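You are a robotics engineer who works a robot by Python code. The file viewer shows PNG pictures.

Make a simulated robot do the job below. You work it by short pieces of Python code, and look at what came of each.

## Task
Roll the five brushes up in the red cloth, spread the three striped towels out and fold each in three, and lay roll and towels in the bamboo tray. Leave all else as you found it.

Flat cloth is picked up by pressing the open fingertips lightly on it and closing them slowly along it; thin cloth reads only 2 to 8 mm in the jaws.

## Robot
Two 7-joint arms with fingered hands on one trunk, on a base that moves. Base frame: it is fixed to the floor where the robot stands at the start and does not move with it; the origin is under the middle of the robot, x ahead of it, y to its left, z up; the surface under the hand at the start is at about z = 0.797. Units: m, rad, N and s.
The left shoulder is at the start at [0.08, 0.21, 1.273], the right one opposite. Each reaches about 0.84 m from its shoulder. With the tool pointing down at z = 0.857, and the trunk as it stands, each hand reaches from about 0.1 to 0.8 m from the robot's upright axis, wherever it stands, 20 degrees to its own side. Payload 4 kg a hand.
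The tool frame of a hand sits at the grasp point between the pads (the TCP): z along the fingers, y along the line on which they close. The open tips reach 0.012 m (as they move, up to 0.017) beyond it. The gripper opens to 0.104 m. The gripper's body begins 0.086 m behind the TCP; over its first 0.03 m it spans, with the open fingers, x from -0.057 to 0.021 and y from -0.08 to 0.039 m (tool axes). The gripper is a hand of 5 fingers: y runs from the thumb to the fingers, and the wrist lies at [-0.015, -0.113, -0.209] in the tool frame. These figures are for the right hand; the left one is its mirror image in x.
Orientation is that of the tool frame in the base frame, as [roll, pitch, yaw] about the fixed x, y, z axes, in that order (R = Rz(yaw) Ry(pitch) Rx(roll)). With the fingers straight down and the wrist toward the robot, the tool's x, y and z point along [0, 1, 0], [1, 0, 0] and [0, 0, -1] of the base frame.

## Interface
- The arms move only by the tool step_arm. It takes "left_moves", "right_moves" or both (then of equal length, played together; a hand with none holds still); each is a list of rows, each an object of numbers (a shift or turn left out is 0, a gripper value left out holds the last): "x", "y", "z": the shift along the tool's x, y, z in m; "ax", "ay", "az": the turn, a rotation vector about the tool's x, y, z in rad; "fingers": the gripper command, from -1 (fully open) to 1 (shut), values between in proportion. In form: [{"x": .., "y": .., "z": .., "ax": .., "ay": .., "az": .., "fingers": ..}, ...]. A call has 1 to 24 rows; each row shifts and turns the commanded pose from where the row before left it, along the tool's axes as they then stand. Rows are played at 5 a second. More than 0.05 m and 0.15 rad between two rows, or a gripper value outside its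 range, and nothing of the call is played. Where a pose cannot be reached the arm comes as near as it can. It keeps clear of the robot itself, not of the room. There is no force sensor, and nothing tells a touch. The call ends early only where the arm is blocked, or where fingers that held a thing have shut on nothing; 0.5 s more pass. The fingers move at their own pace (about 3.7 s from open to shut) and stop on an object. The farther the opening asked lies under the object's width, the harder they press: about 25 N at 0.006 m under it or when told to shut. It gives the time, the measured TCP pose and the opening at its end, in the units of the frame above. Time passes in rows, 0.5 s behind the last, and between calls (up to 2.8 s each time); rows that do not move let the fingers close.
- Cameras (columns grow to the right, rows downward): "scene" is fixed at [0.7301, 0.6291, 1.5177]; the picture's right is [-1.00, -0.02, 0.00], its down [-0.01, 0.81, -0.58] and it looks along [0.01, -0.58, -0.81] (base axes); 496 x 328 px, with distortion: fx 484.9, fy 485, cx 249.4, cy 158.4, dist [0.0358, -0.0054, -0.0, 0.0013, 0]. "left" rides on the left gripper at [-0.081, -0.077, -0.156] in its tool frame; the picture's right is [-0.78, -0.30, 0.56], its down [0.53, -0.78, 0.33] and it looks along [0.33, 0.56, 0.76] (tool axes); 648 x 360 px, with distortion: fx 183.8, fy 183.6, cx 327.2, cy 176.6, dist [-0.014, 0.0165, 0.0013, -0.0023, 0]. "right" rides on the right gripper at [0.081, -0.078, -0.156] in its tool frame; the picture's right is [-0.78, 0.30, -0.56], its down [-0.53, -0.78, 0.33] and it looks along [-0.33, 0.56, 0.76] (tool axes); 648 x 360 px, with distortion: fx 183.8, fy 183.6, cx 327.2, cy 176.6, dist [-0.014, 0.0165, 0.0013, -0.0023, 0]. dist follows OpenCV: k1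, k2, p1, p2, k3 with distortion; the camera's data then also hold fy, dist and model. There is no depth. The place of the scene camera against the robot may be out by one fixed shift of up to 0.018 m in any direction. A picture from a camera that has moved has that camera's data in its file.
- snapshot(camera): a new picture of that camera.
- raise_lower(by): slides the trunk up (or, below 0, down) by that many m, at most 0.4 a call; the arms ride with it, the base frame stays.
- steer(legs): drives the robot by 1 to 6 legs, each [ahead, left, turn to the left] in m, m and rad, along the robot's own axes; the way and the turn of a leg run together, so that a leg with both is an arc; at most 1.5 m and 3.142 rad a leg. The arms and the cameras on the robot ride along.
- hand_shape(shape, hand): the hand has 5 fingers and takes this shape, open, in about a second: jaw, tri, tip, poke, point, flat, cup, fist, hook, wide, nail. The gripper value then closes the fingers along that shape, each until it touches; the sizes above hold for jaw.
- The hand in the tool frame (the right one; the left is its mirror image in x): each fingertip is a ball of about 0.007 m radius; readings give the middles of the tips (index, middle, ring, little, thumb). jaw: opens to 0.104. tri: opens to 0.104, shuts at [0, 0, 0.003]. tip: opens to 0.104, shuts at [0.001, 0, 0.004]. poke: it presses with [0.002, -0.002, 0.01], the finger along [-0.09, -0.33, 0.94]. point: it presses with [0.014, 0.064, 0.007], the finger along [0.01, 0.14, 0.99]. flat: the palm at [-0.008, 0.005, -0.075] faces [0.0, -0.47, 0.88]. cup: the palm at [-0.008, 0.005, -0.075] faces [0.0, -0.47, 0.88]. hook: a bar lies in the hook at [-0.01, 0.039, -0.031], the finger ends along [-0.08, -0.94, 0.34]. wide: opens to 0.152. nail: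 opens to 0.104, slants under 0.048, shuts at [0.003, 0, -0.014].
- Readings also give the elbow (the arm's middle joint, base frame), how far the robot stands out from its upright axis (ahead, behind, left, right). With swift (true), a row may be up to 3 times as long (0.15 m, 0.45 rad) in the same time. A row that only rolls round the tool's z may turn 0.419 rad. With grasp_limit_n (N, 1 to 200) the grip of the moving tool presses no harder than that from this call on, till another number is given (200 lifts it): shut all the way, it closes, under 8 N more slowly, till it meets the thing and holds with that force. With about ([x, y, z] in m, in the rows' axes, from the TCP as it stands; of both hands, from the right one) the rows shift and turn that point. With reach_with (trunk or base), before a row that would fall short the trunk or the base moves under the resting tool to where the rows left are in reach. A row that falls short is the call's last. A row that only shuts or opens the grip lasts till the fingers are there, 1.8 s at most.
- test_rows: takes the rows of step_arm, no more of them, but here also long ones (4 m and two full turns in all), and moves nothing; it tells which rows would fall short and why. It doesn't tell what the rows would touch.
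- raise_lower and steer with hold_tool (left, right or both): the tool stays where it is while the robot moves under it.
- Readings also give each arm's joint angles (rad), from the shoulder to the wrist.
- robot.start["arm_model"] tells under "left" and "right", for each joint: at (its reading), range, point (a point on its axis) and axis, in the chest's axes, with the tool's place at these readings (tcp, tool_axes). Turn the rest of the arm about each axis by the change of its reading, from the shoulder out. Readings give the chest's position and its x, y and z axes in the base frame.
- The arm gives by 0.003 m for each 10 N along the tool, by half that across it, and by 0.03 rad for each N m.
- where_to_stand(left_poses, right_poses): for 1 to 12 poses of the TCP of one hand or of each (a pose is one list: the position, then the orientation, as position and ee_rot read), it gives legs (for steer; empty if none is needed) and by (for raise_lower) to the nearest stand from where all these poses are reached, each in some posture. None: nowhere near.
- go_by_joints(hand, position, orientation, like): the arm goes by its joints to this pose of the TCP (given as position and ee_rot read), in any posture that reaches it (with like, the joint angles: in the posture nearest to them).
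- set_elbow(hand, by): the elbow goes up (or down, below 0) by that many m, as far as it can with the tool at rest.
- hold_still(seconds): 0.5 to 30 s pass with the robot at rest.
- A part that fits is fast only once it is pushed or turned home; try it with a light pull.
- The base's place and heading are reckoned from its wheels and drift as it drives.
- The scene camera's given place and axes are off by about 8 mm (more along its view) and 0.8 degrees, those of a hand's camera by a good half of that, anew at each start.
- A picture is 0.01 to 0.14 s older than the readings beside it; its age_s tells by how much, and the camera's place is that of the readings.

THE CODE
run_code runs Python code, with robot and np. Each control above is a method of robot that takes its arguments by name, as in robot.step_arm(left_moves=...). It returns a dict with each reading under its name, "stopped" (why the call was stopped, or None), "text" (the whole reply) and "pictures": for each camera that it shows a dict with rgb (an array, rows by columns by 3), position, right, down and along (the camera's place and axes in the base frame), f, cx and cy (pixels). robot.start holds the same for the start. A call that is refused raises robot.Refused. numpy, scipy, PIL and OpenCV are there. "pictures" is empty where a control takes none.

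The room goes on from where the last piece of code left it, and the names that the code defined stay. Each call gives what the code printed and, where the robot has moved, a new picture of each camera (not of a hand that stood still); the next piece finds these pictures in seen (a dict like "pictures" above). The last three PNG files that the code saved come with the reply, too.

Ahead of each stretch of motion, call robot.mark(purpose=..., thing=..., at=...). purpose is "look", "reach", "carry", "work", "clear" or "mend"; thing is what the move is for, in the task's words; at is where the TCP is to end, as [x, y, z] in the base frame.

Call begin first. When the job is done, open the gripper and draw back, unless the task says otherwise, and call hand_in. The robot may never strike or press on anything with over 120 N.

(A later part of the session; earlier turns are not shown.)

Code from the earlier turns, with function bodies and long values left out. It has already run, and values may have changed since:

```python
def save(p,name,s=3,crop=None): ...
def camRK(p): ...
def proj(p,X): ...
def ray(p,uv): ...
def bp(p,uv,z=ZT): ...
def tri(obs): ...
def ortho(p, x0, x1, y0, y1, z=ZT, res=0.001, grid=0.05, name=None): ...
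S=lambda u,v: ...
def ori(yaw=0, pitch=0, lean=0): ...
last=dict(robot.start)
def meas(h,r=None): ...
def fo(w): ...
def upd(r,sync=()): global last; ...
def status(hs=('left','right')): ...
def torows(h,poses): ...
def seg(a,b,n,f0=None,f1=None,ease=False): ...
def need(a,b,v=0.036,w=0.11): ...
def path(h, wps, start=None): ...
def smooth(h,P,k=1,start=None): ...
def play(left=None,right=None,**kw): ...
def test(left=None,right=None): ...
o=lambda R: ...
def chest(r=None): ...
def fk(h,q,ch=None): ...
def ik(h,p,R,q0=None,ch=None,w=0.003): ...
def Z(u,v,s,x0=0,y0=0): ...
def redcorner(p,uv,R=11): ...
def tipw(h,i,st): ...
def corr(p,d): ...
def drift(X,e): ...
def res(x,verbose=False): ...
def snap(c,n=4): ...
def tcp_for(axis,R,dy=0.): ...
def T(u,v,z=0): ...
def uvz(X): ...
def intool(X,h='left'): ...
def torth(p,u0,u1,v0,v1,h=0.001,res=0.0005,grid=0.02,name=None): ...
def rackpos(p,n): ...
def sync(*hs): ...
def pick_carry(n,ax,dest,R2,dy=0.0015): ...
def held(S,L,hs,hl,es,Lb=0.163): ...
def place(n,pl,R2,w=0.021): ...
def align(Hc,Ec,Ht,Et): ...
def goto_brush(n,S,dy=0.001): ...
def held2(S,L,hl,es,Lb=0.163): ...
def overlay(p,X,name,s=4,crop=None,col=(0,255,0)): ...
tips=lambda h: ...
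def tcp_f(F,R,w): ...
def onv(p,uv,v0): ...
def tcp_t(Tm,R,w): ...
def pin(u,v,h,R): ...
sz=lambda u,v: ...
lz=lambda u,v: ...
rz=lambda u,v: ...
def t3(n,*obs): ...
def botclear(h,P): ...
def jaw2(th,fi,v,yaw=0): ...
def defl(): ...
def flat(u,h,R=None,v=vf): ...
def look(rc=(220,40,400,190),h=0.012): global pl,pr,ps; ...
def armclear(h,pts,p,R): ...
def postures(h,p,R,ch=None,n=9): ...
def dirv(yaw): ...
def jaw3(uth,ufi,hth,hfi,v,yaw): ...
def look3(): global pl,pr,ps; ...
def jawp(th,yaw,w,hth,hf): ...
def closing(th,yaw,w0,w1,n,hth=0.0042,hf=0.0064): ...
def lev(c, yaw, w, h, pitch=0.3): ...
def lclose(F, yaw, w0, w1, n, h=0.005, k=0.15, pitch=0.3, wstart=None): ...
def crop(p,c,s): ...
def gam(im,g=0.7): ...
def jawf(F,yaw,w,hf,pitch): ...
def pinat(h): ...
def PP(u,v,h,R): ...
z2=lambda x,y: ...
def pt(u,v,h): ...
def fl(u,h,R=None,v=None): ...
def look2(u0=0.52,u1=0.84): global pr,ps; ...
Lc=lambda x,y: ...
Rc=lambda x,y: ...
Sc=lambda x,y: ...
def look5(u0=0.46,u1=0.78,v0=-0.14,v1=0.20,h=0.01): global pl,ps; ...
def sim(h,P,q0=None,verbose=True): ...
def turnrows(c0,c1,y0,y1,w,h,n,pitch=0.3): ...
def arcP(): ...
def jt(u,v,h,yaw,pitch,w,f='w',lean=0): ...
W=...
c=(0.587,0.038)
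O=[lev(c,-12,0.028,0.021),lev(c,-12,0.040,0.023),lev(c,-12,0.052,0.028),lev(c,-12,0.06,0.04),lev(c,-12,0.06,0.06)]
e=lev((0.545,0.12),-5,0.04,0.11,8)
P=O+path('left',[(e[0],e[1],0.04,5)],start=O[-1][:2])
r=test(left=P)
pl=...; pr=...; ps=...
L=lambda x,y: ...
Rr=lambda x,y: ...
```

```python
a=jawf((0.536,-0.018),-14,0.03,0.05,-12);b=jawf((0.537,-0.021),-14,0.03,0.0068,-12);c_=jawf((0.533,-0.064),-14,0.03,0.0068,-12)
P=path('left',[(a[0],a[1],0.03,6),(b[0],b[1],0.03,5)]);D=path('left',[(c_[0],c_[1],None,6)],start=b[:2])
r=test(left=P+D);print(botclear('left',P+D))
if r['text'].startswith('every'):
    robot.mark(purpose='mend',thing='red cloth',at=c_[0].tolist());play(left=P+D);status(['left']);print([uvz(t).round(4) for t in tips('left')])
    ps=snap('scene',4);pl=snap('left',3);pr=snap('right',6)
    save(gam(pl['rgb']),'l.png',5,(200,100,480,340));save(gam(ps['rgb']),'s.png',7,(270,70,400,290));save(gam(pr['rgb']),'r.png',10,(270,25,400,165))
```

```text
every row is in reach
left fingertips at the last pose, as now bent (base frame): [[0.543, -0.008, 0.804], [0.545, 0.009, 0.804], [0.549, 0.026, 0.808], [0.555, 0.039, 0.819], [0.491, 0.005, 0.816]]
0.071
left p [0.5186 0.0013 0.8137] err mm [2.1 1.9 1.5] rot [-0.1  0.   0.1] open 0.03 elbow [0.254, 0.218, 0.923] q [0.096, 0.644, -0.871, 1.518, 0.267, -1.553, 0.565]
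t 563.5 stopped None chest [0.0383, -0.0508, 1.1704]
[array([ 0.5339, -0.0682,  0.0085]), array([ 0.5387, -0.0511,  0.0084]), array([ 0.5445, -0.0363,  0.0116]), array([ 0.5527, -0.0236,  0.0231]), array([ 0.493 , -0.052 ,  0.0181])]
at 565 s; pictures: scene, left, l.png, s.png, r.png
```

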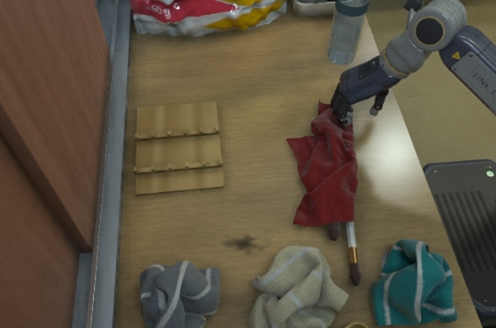

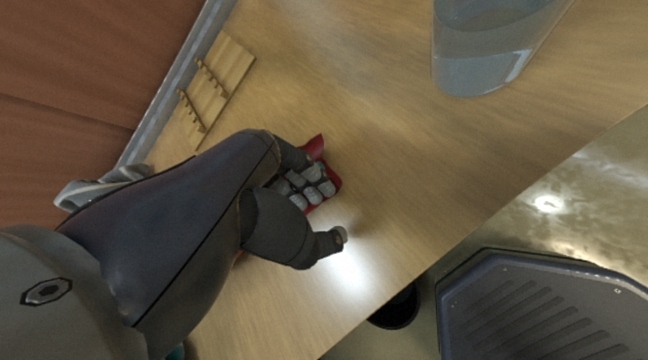

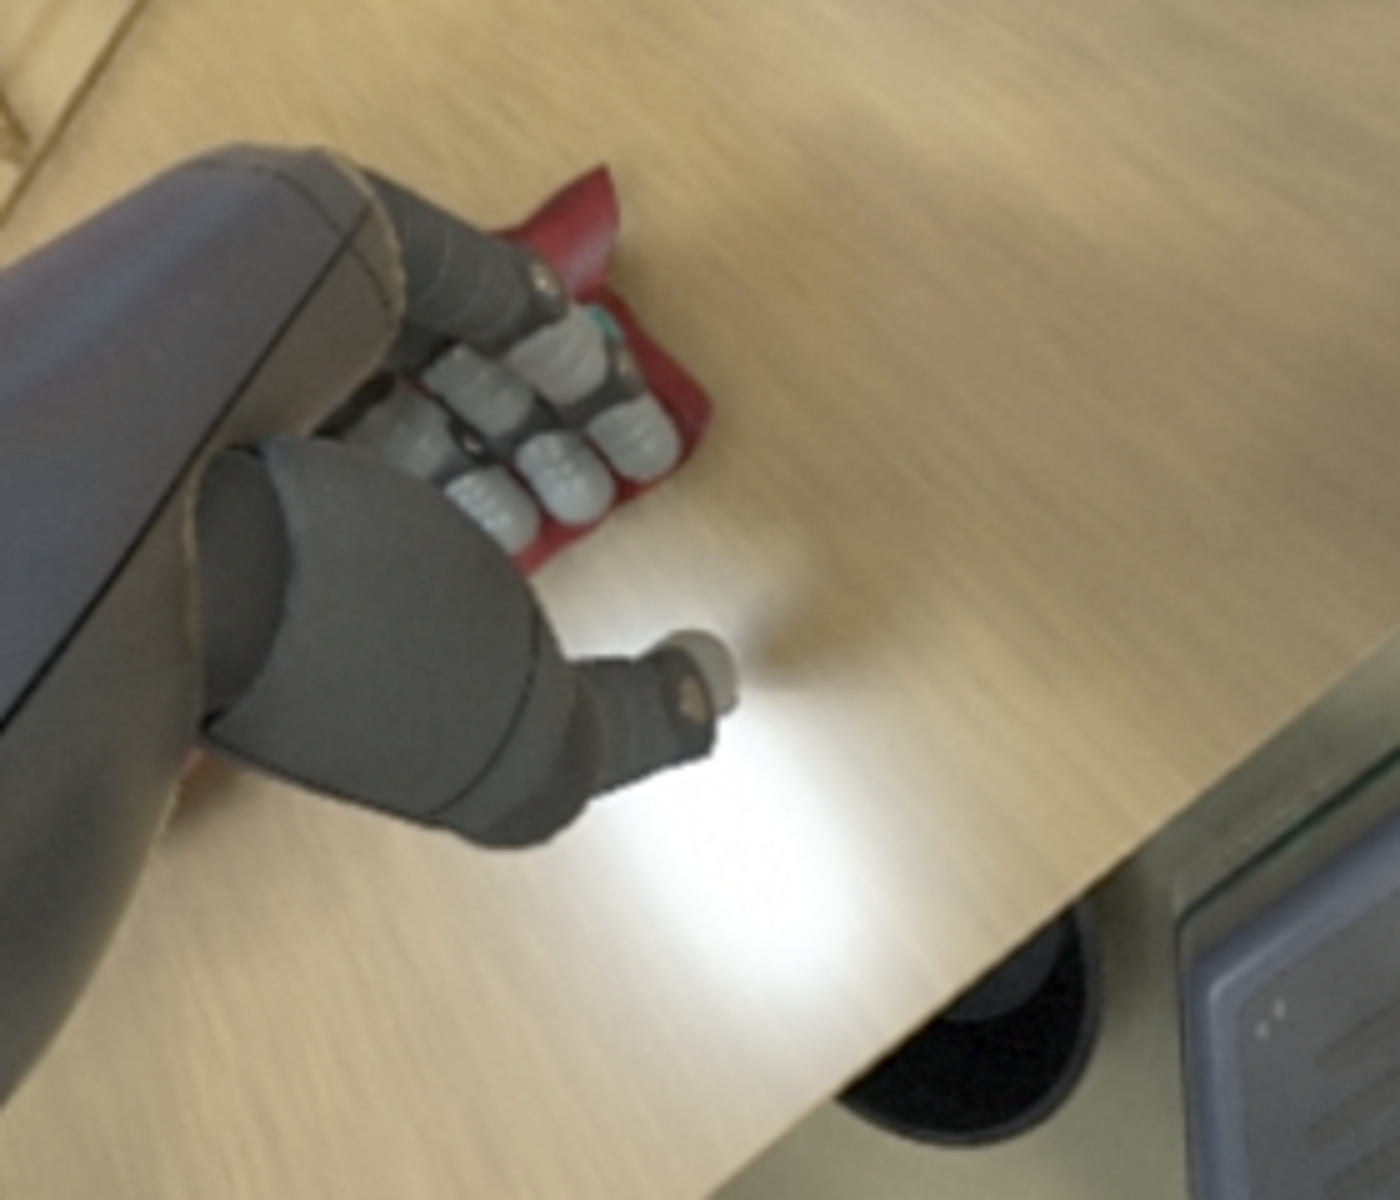

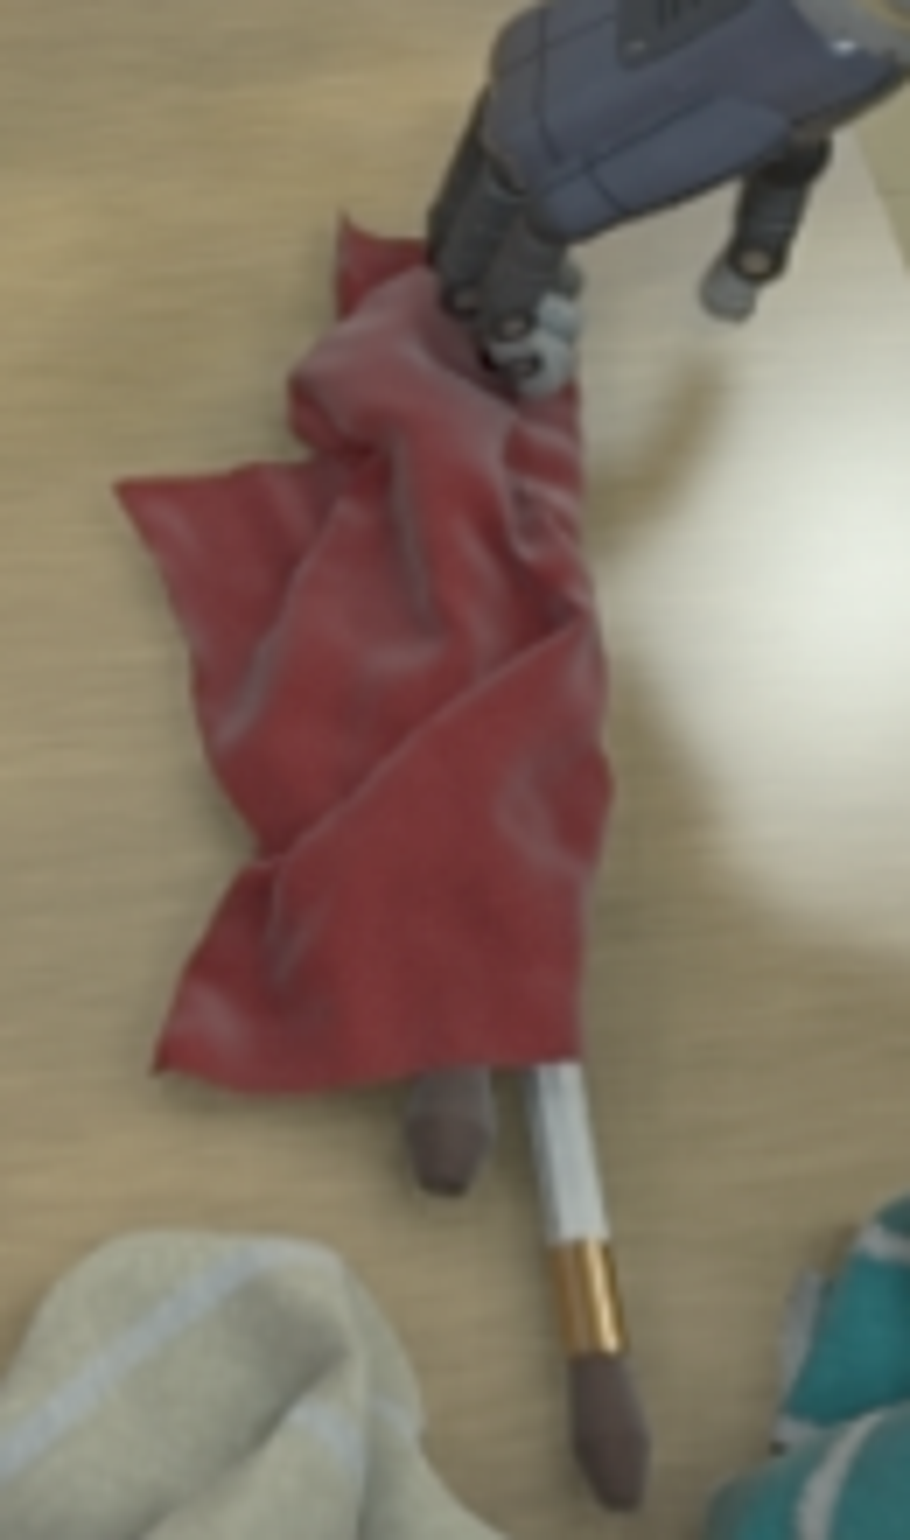

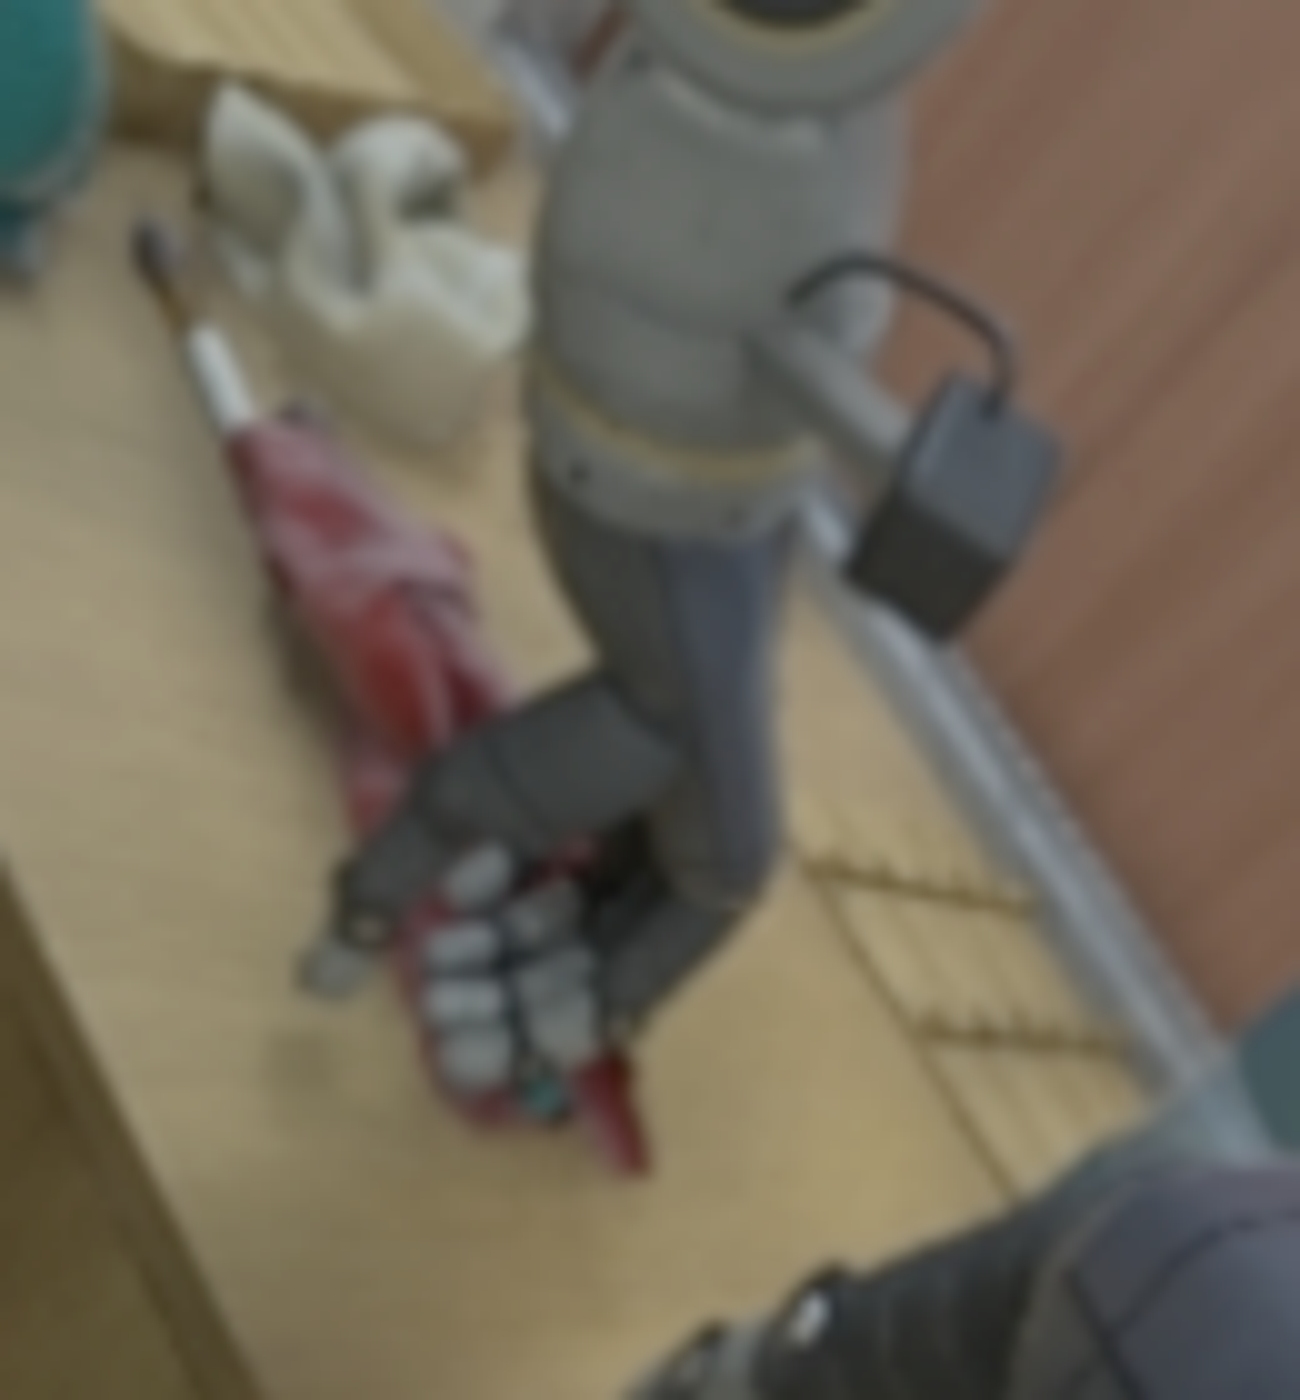

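```python
a=jawf((0.528,-0.064),-14,0.03,0.03,-10);b=lev((0.53,-0.03),-12,0.03,0.075,-2);e=lev((0.592,0.20),-5,0.032,0.095,0.3)
P=smooth('left',path('left',[(a[0],a[1],None,2),(b[0],b[1],None,2),(e[0],e[1],0.032,7)]),1)
r=test(left=P)
if r['text'].startswith('every'):
    robot.mark(purpose='mend',thing='white brush',at=e[0].tolist());play(left=P);status(['left'])
    ps=snap('scene',6);pl=snap('left',4);pr=snap('right',6)
    torth(ps,0.50,0.72,-0.12,0.30,0.01,0.0004,0.02,'o.png');save(gam(pl['rgb']),'l.png',3,(230,100,648,360));save(gam(pr['rgb']),'r.png',9,(270,25,400,165))
```

```text
every row is in reach
left fingertips at the last pose, as now bent (base frame): [[0.589, 0.262, 0.893], [0.589, 0.279, 0.893], [0.59, 0.296, 0.897], [0.591, 0.311, 0.909], [0.544, 0.267, 0.894]]
left p [0.5681 0.2687 0.8966] err mm [2.6 3.  0.8] rot [-0.2  0.  -0. ] open 0.0318 elbow [0.209, 0.301, 0.928] q [0.663, 0.686, -0.667, 1.63, 0.44, -1.491, 0.063]
t 569.8 stopped None chest [0.0382, -0.0502, 1.17]
at 570 s; pictures: scene, left, o.png, l.png, r.png
```

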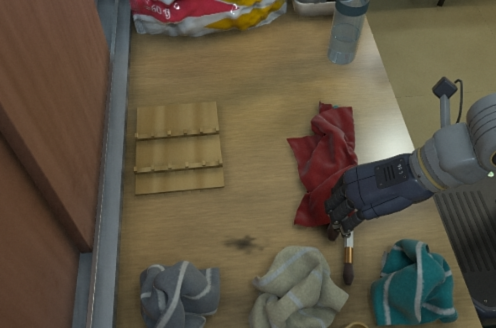

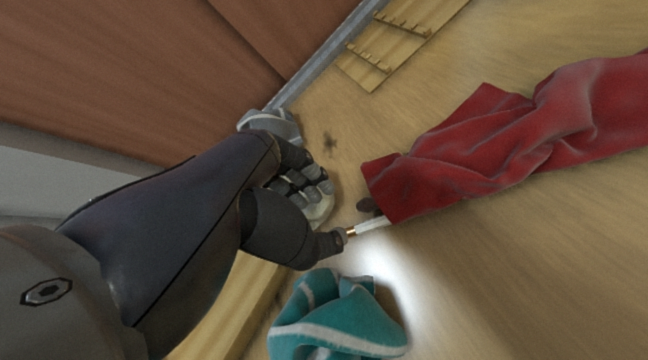

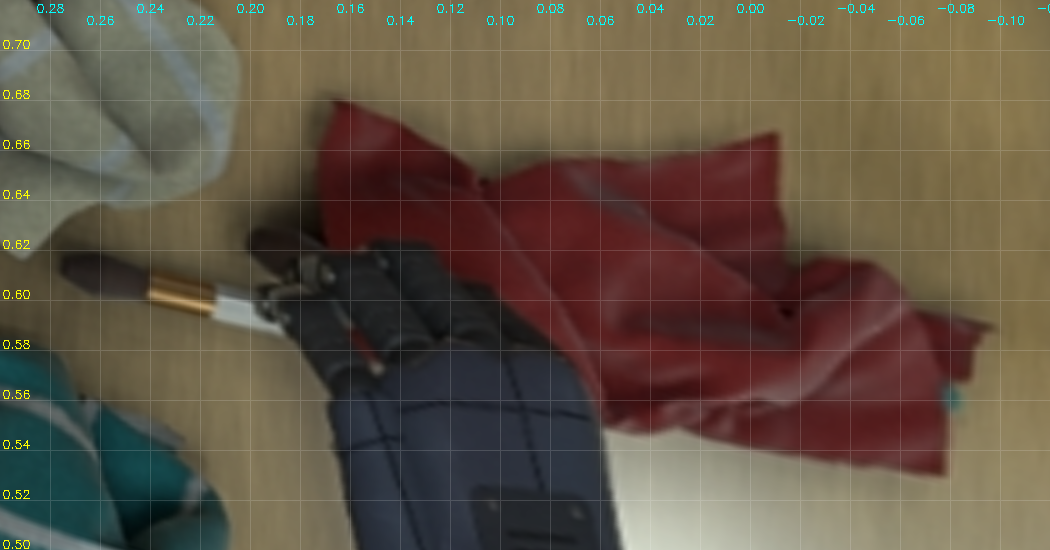

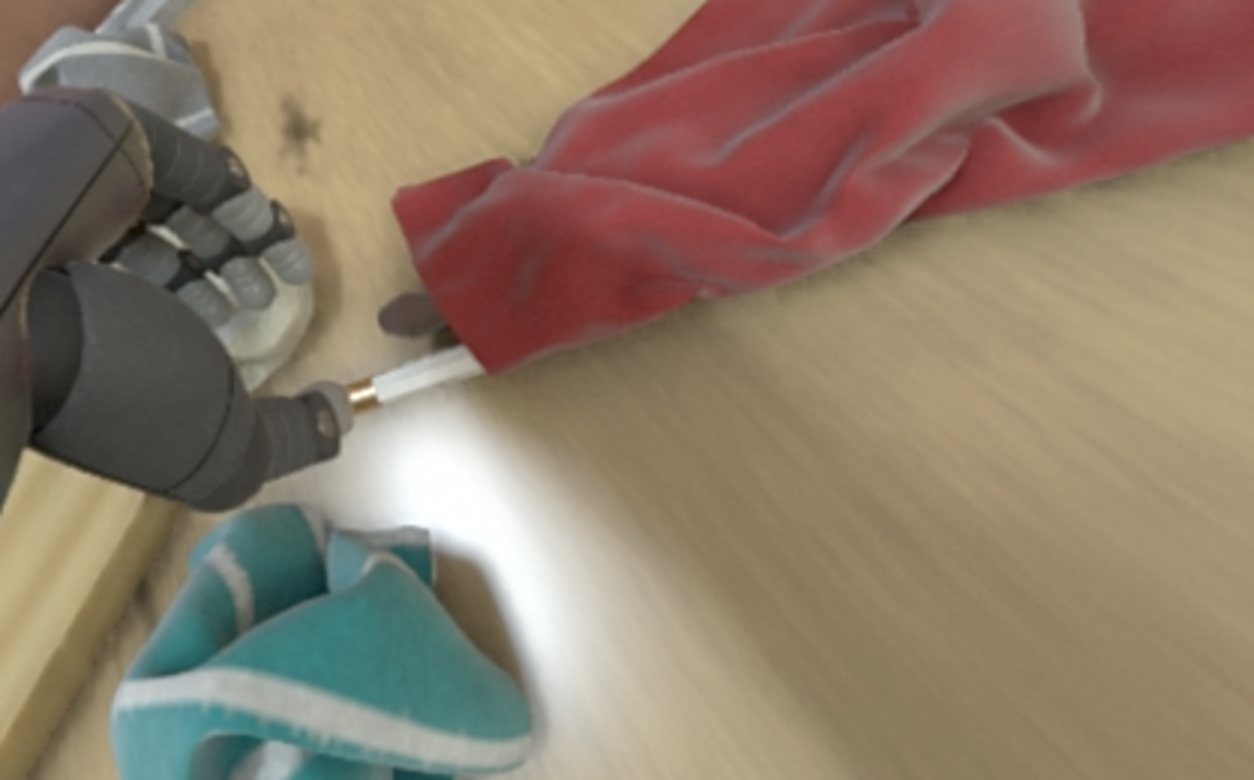

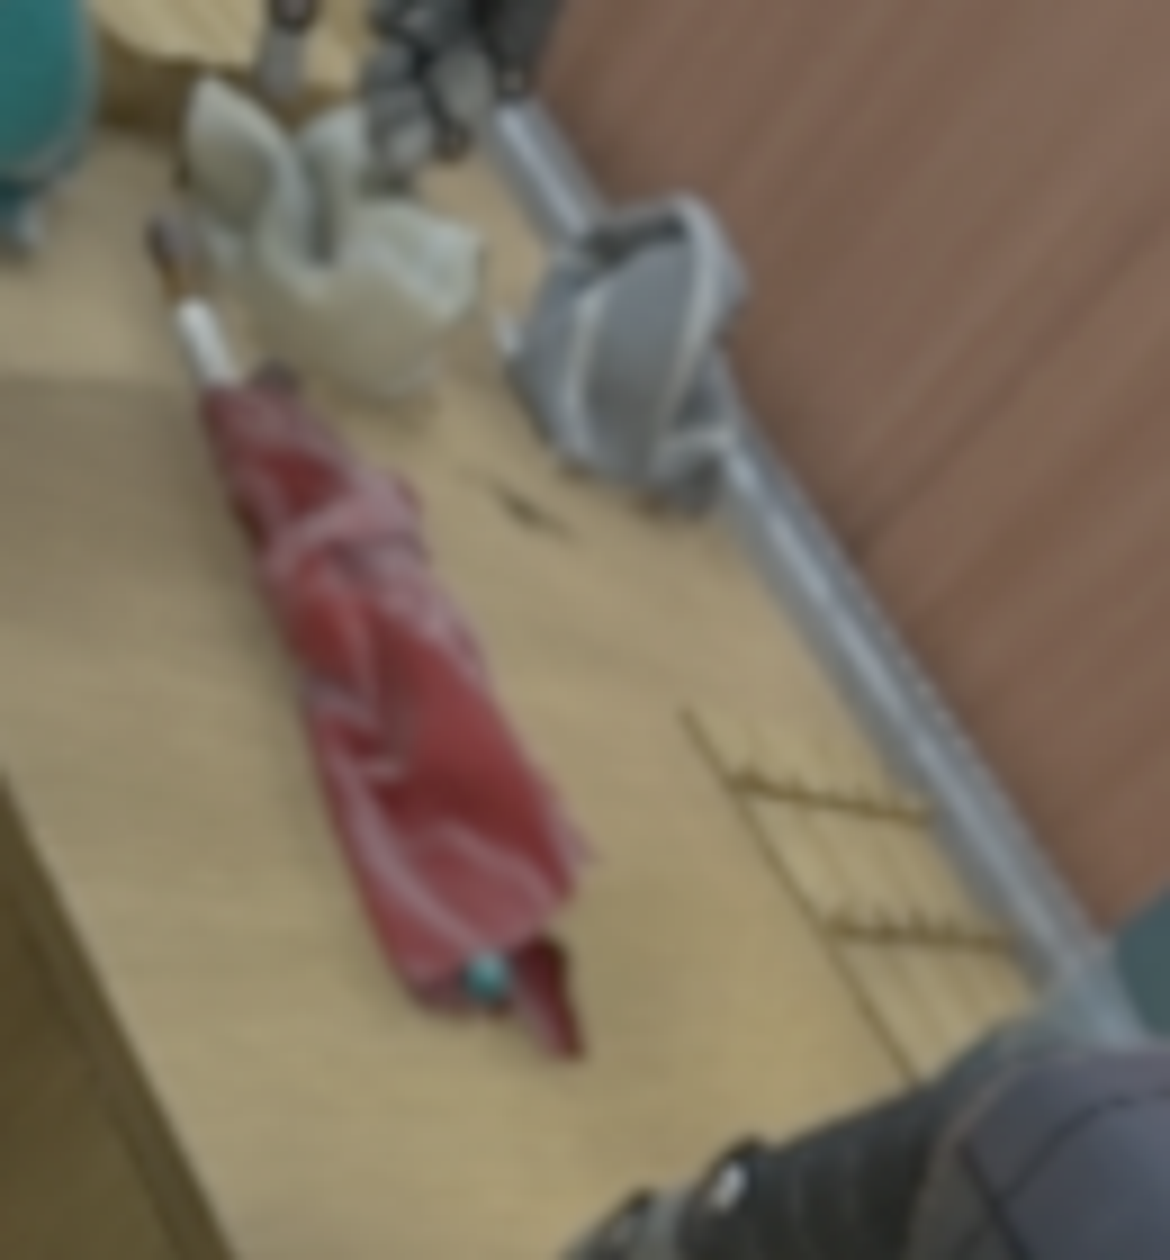

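```python
yw=-11;c=(0.598,0.226)
a=lev(c,yw,0.028,0.04);b=lev(c,yw,0.028,0.0072)
P=path('left',[(a[0],a[1],0.028,4),(b[0],b[1],0.028,4)])+[(b[0],b[1],fo(0.004))]
d=lev((0.588,0.175),yw-1,0.012,0.0078)
D=path('left',[(d[0],d[1],None,7)],start=b[:2])
r=test(left=P+D)
if r['text'].startswith('every'):
    robot.mark(purpose='mend',thing='white brush',at=d[0].tolist());play(left=P,grasp_limit_n=8);status(['left'])
    if 0.006<last['left_opening']<0.02: play(left=D);status(['left'])
    ps=snap('scene',6);pl=snap('left',4);pr=snap('right',6)
    torth(ps,0.50,0.72,-0.12,0.30,0.01,0.0004,0.02,'o.png');save(gam(pl['rgb']),'l.png',3,(230,60,648,320));save(gam(pr['rgb']),'r.png',8,(270,25,400,165))
```

```text
every row is in reach
left fingertips at the last pose, as now bent (base frame): [[0.589, 0.234, 0.806], [0.591, 0.251, 0.806], [0.593, 0.268, 0.81], [0.596, 0.282, 0.822], [0.543, 0.245, 0.807]]
left p [0.5715 0.2945 0.8088] err mm [2.9 2.3 0.8] rot [-0.2 -0.   0.2] open 0.0138 elbow [0.177, 0.289, 0.909] q [0.752, 0.569, -0.703, 1.447, 0.511, -1.236, -0.215]
t 573.1 stopped None chest [0.0382, -0.05, 1.1701]
left p [0.5665 0.2429 0.8099] err mm [2.1 2.5 1.3] rot [-0.2  0.1 -0.3] open 0.0126 elbow [0.175, 0.273, 0.901] q [0.681, 0.511, -0.735, 1.538, 0.417, -1.258, -0.098]
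t 575.0 stopped None chest [0.0381, -0.0502, 1.1701]
at 576 s; pictures: scene, left, o.png, l.png, r.png
```

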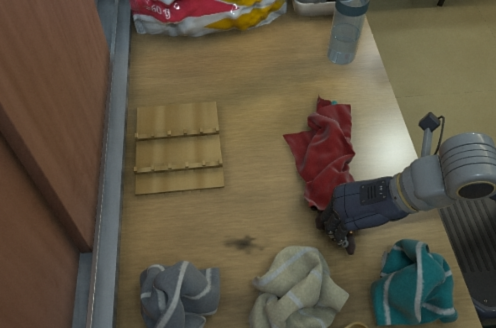

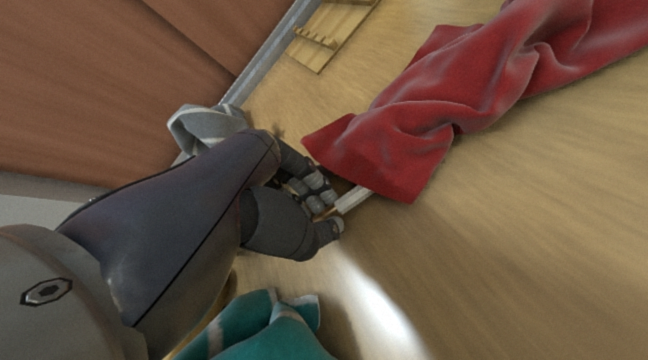

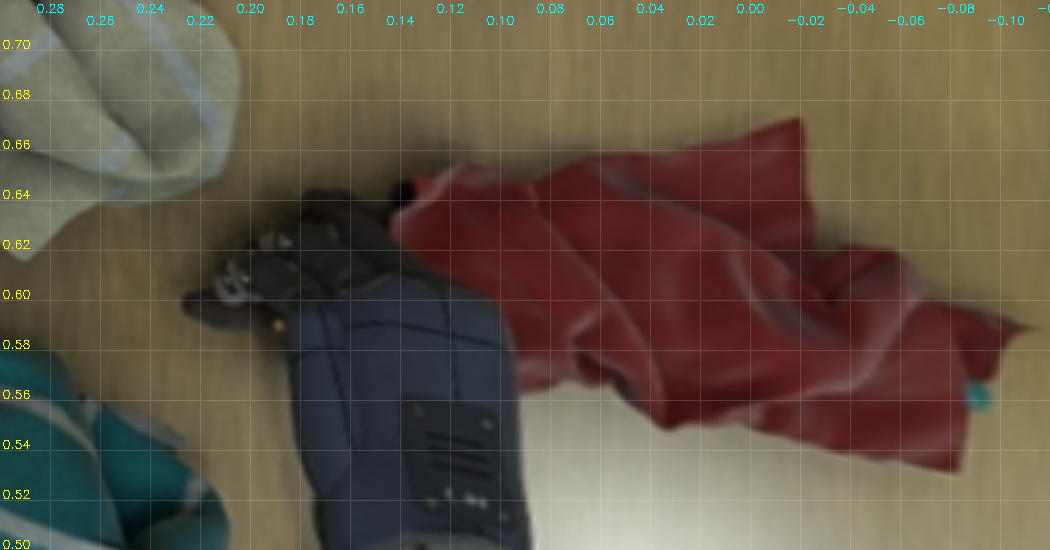

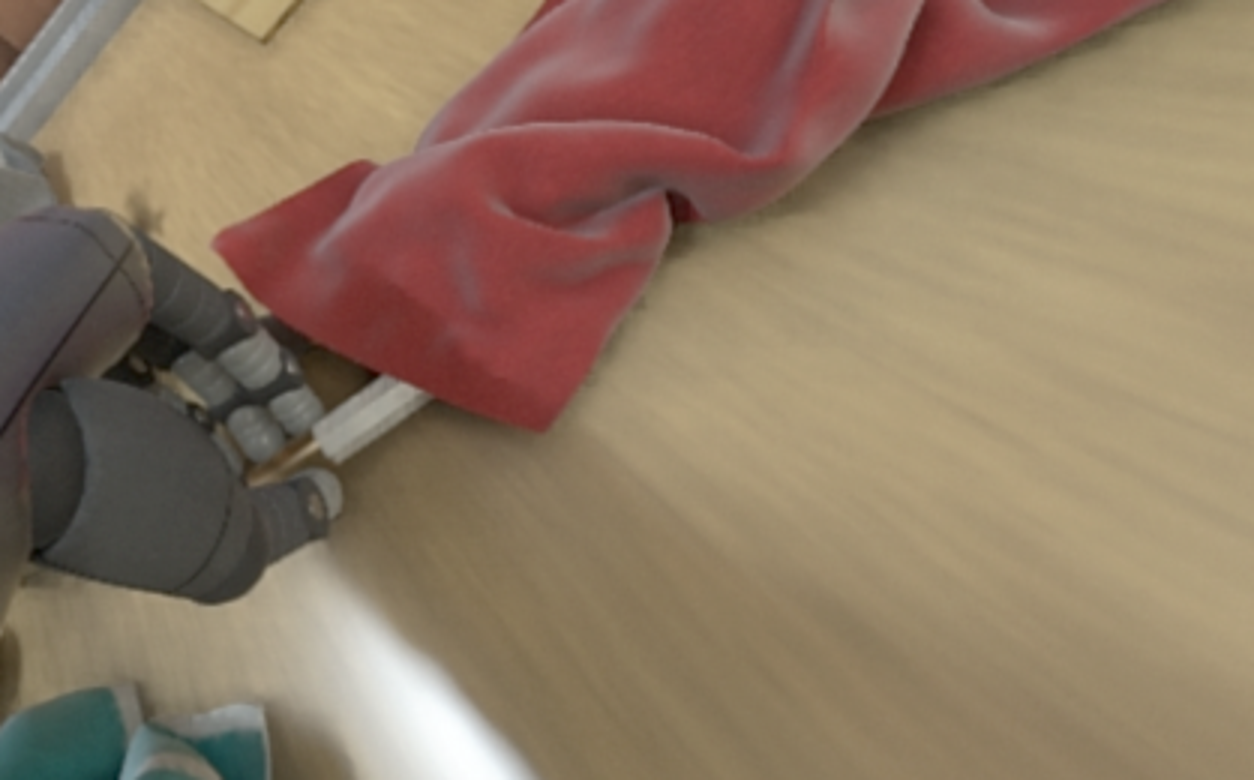

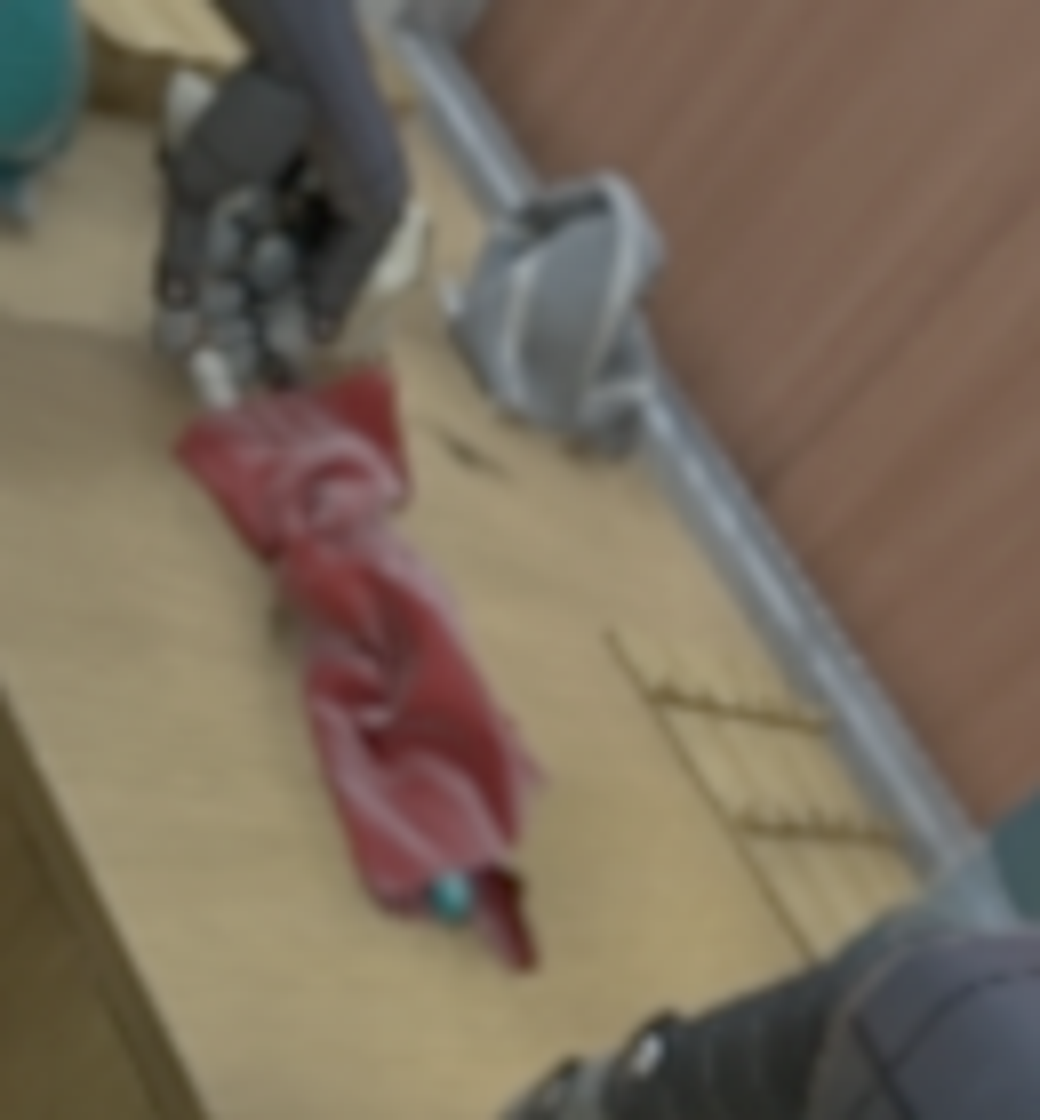

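```python
W=[lev((0.596,0.212),-12,0.012,0.011),lev((0.603,0.245),-12,0.012,0.022),lev((0.606,0.258),-12,0.012,0.055),lev((0.615,0.25),-10,0.012,0.10)]
P=path('left',[(W[0][0],W[0][1],None,4),(W[1][0],W[1][1],None,4),(W[2][0],W[2][1],None,3),(W[3][0],W[3][1],None,3)])
P=smooth('left',P,1)
r=test(left=P)
if r['text'].startswith('every'):
    robot.mark(purpose='mend',thing='white brush',at=P[-1][0].tolist());play(left=P);status(['left'])
    ps=snap('scene',6);pl=snap('left',4);pr=snap('right',6)
    torth(ps,0.50,0.82,-0.14,0.30,0.01,0.0005,0.02,'o.png');save(gam(pl['rgb']),'l.png',3,(200,60,648,360));save(gam(pr['rgb']),'r.png',8,(270,15,400,165))
```

```text
every row is in reach
left fingertips at the last pose, as now bent (base frame): [[0.595, 0.315, 0.899], [0.595, 0.331, 0.899], [0.595, 0.348, 0.902], [0.595, 0.363, 0.914], [0.57, 0.321, 0.899]]
left p [0.5849 0.3203 0.9016] err mm [2.2 2.3 0.8] rot [-0.  -0.   0.2] open 0.0108 elbow [0.217, 0.325, 0.948] q [0.721, 0.791, -0.625, 1.457, 0.602, -1.44, -0.15]
t 578.9 stopped None chest [0.0383, -0.0499, 1.1706]
at 579 s; pictures: scene, left, o.png, l.png, r.png
```

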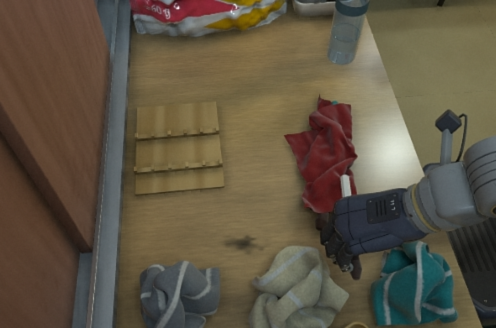

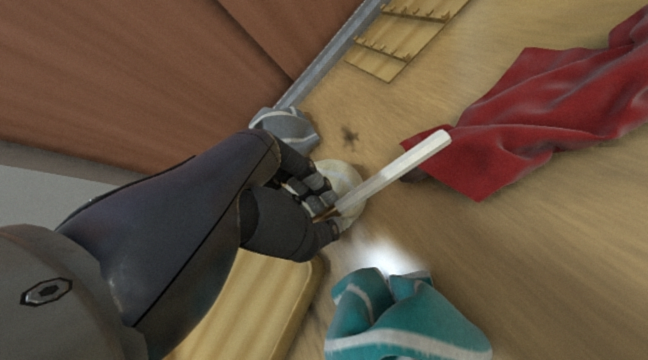

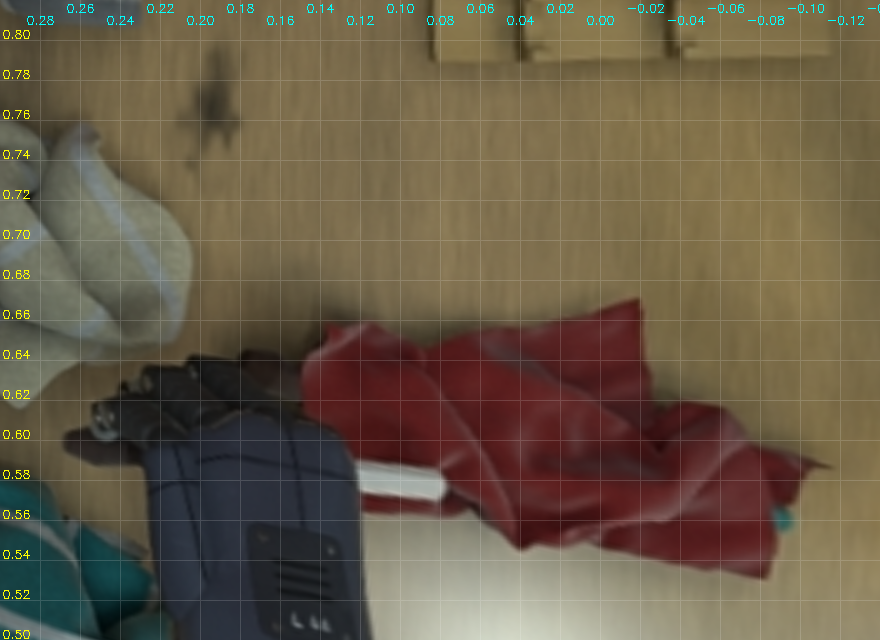

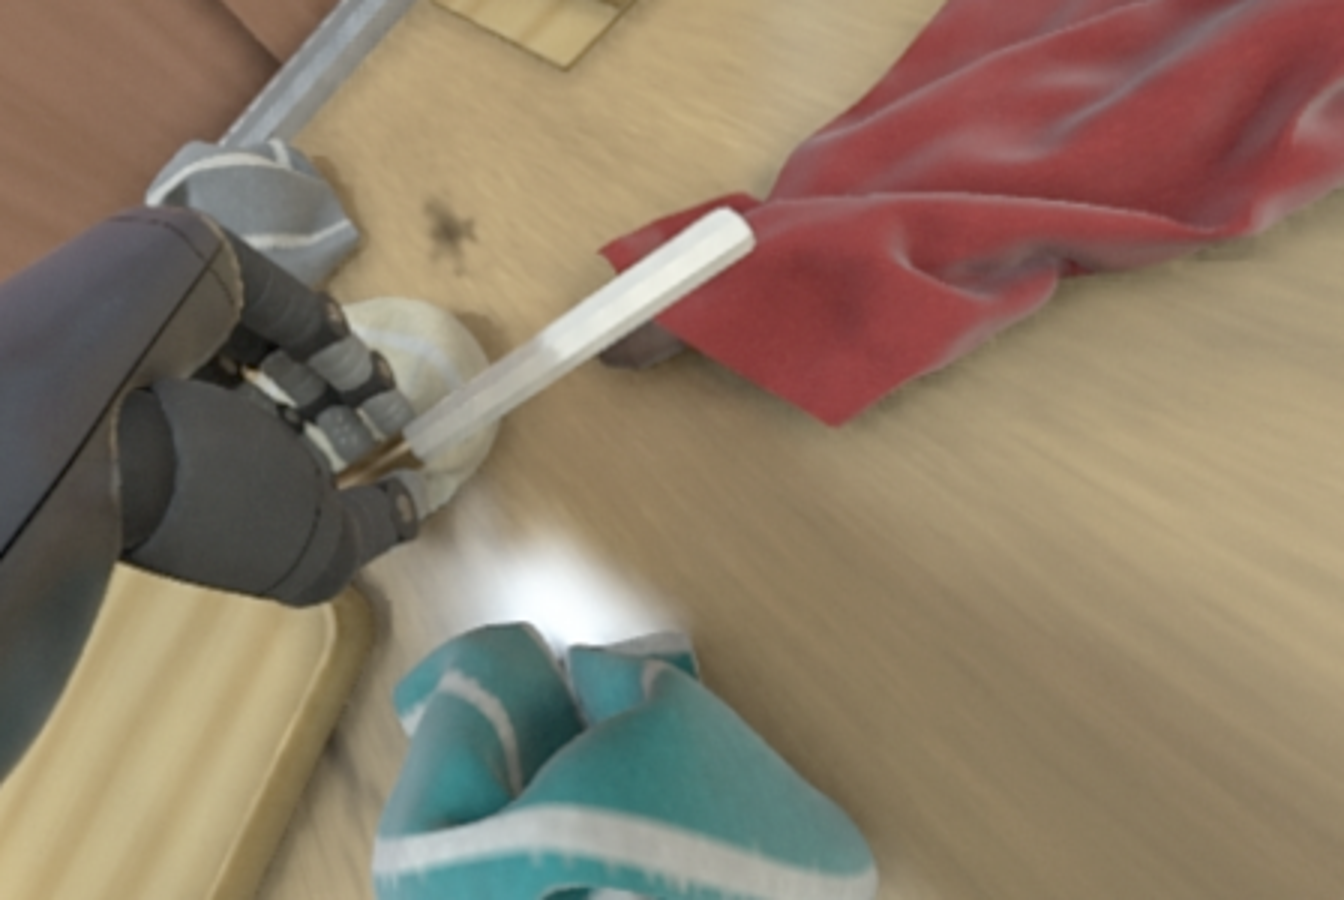

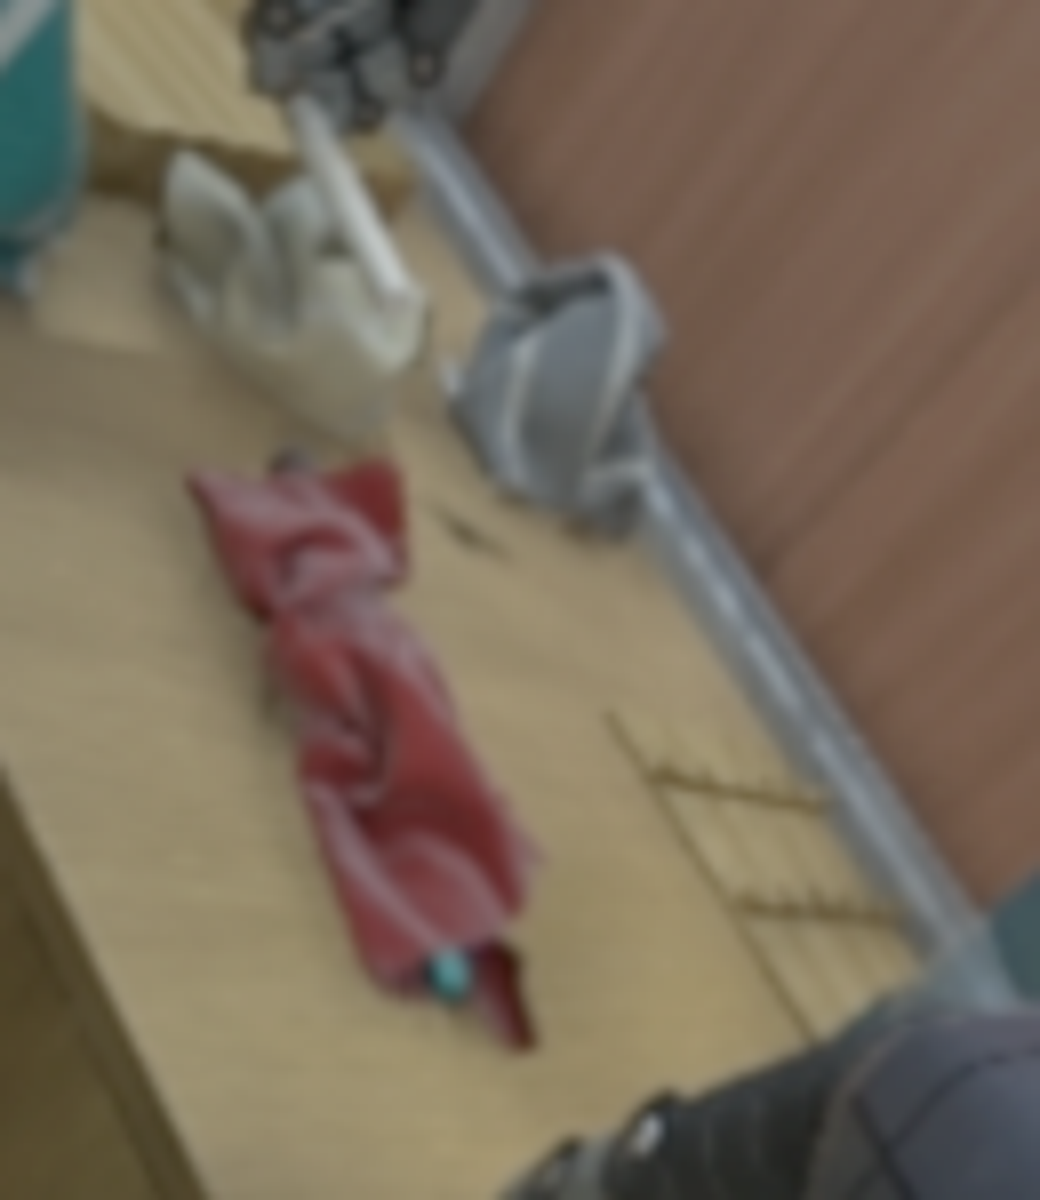

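```python
X=t3('white end',(pl,(446.7,136)),(pr,(320.2,51.6)),(ps,(345,177)));print([uvz(t).round(4) for t in tips('left')])
a=lev((0.70,0.17),-6,0.012,0.10);b=lev((0.768,0.145),-3,0.012,0.05);c_=lev((0.77,0.145),-3,0.012,0.0095)
P=smooth('left',path('left',[(a[0],a[1],None,4),(b[0],b[1],None,4),(c_[0],c_[1],None,5)]),1)
O=[(c_[0],c_[1],fo(0.03))]
u1=lev((0.768,0.145),-3,0.03,0.045);e=lev((0.66,0.19),-12,0.036,0.10)
Q=smooth('left',path('left',[(u1[0],u1[1],0.03,2),(e[0],e[1],0.036,5)],start=c_[:2]),1,start=c_[:2])
r=test(left=P+O+Q)
if r['text'].startswith('every') and abs(uvz(X)[2]-0.101)<0.012:
    robot.mark(purpose='mend',thing='white brush',at=c_[0].tolist());play(left=P+O)
    robot.mark(purpose='mend',thing='black brush',at=e[0].tolist());play(left=Q);status(['left'])
    ps=snap('scene',6);pl=snap('left',4);pr=snap('right',6)
    torth(ps,0.50,0.82,-0.14,0.30,0.01,0.0005,0.02,'o.png');save(gam(pl['rgb']),'l.png',3,(200,60,648,360))
```

```text
white end [0.6027 0.1397 0.1001] [0.0026, 0.0017, 0.0018]
[array([0.6277, 0.2433, 0.1009]), array([0.6282, 0.261 , 0.1018]), array([0.6312, 0.2782, 0.1045]), array([0.6333, 0.2924, 0.1169]), array([0.6037, 0.2547, 0.1008])]
every row is in reach
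left fingertips at the last pose, as now bent (base frame): [[0.646, 0.259, 0.898], [0.647, 0.276, 0.899], [0.648, 0.293, 0.902], [0.648, 0.308, 0.914], [0.622, 0.267, 0.899]]
left p [0.6363 0.2658 0.902 ] err mm [2.1 2.3 1.2] rot [-0.4  0.1 -0.1] open 0.0354 elbow [0.257, 0.3121, 0.966] q [0.545, 0.873, -0.644, 1.318, 0.567, -1.358, -0.051]
t 585.1 stopped None chest [0.0388, -0.0501, 1.1705]
at 585 s; pictures: scene, left, o.png, l.png
```

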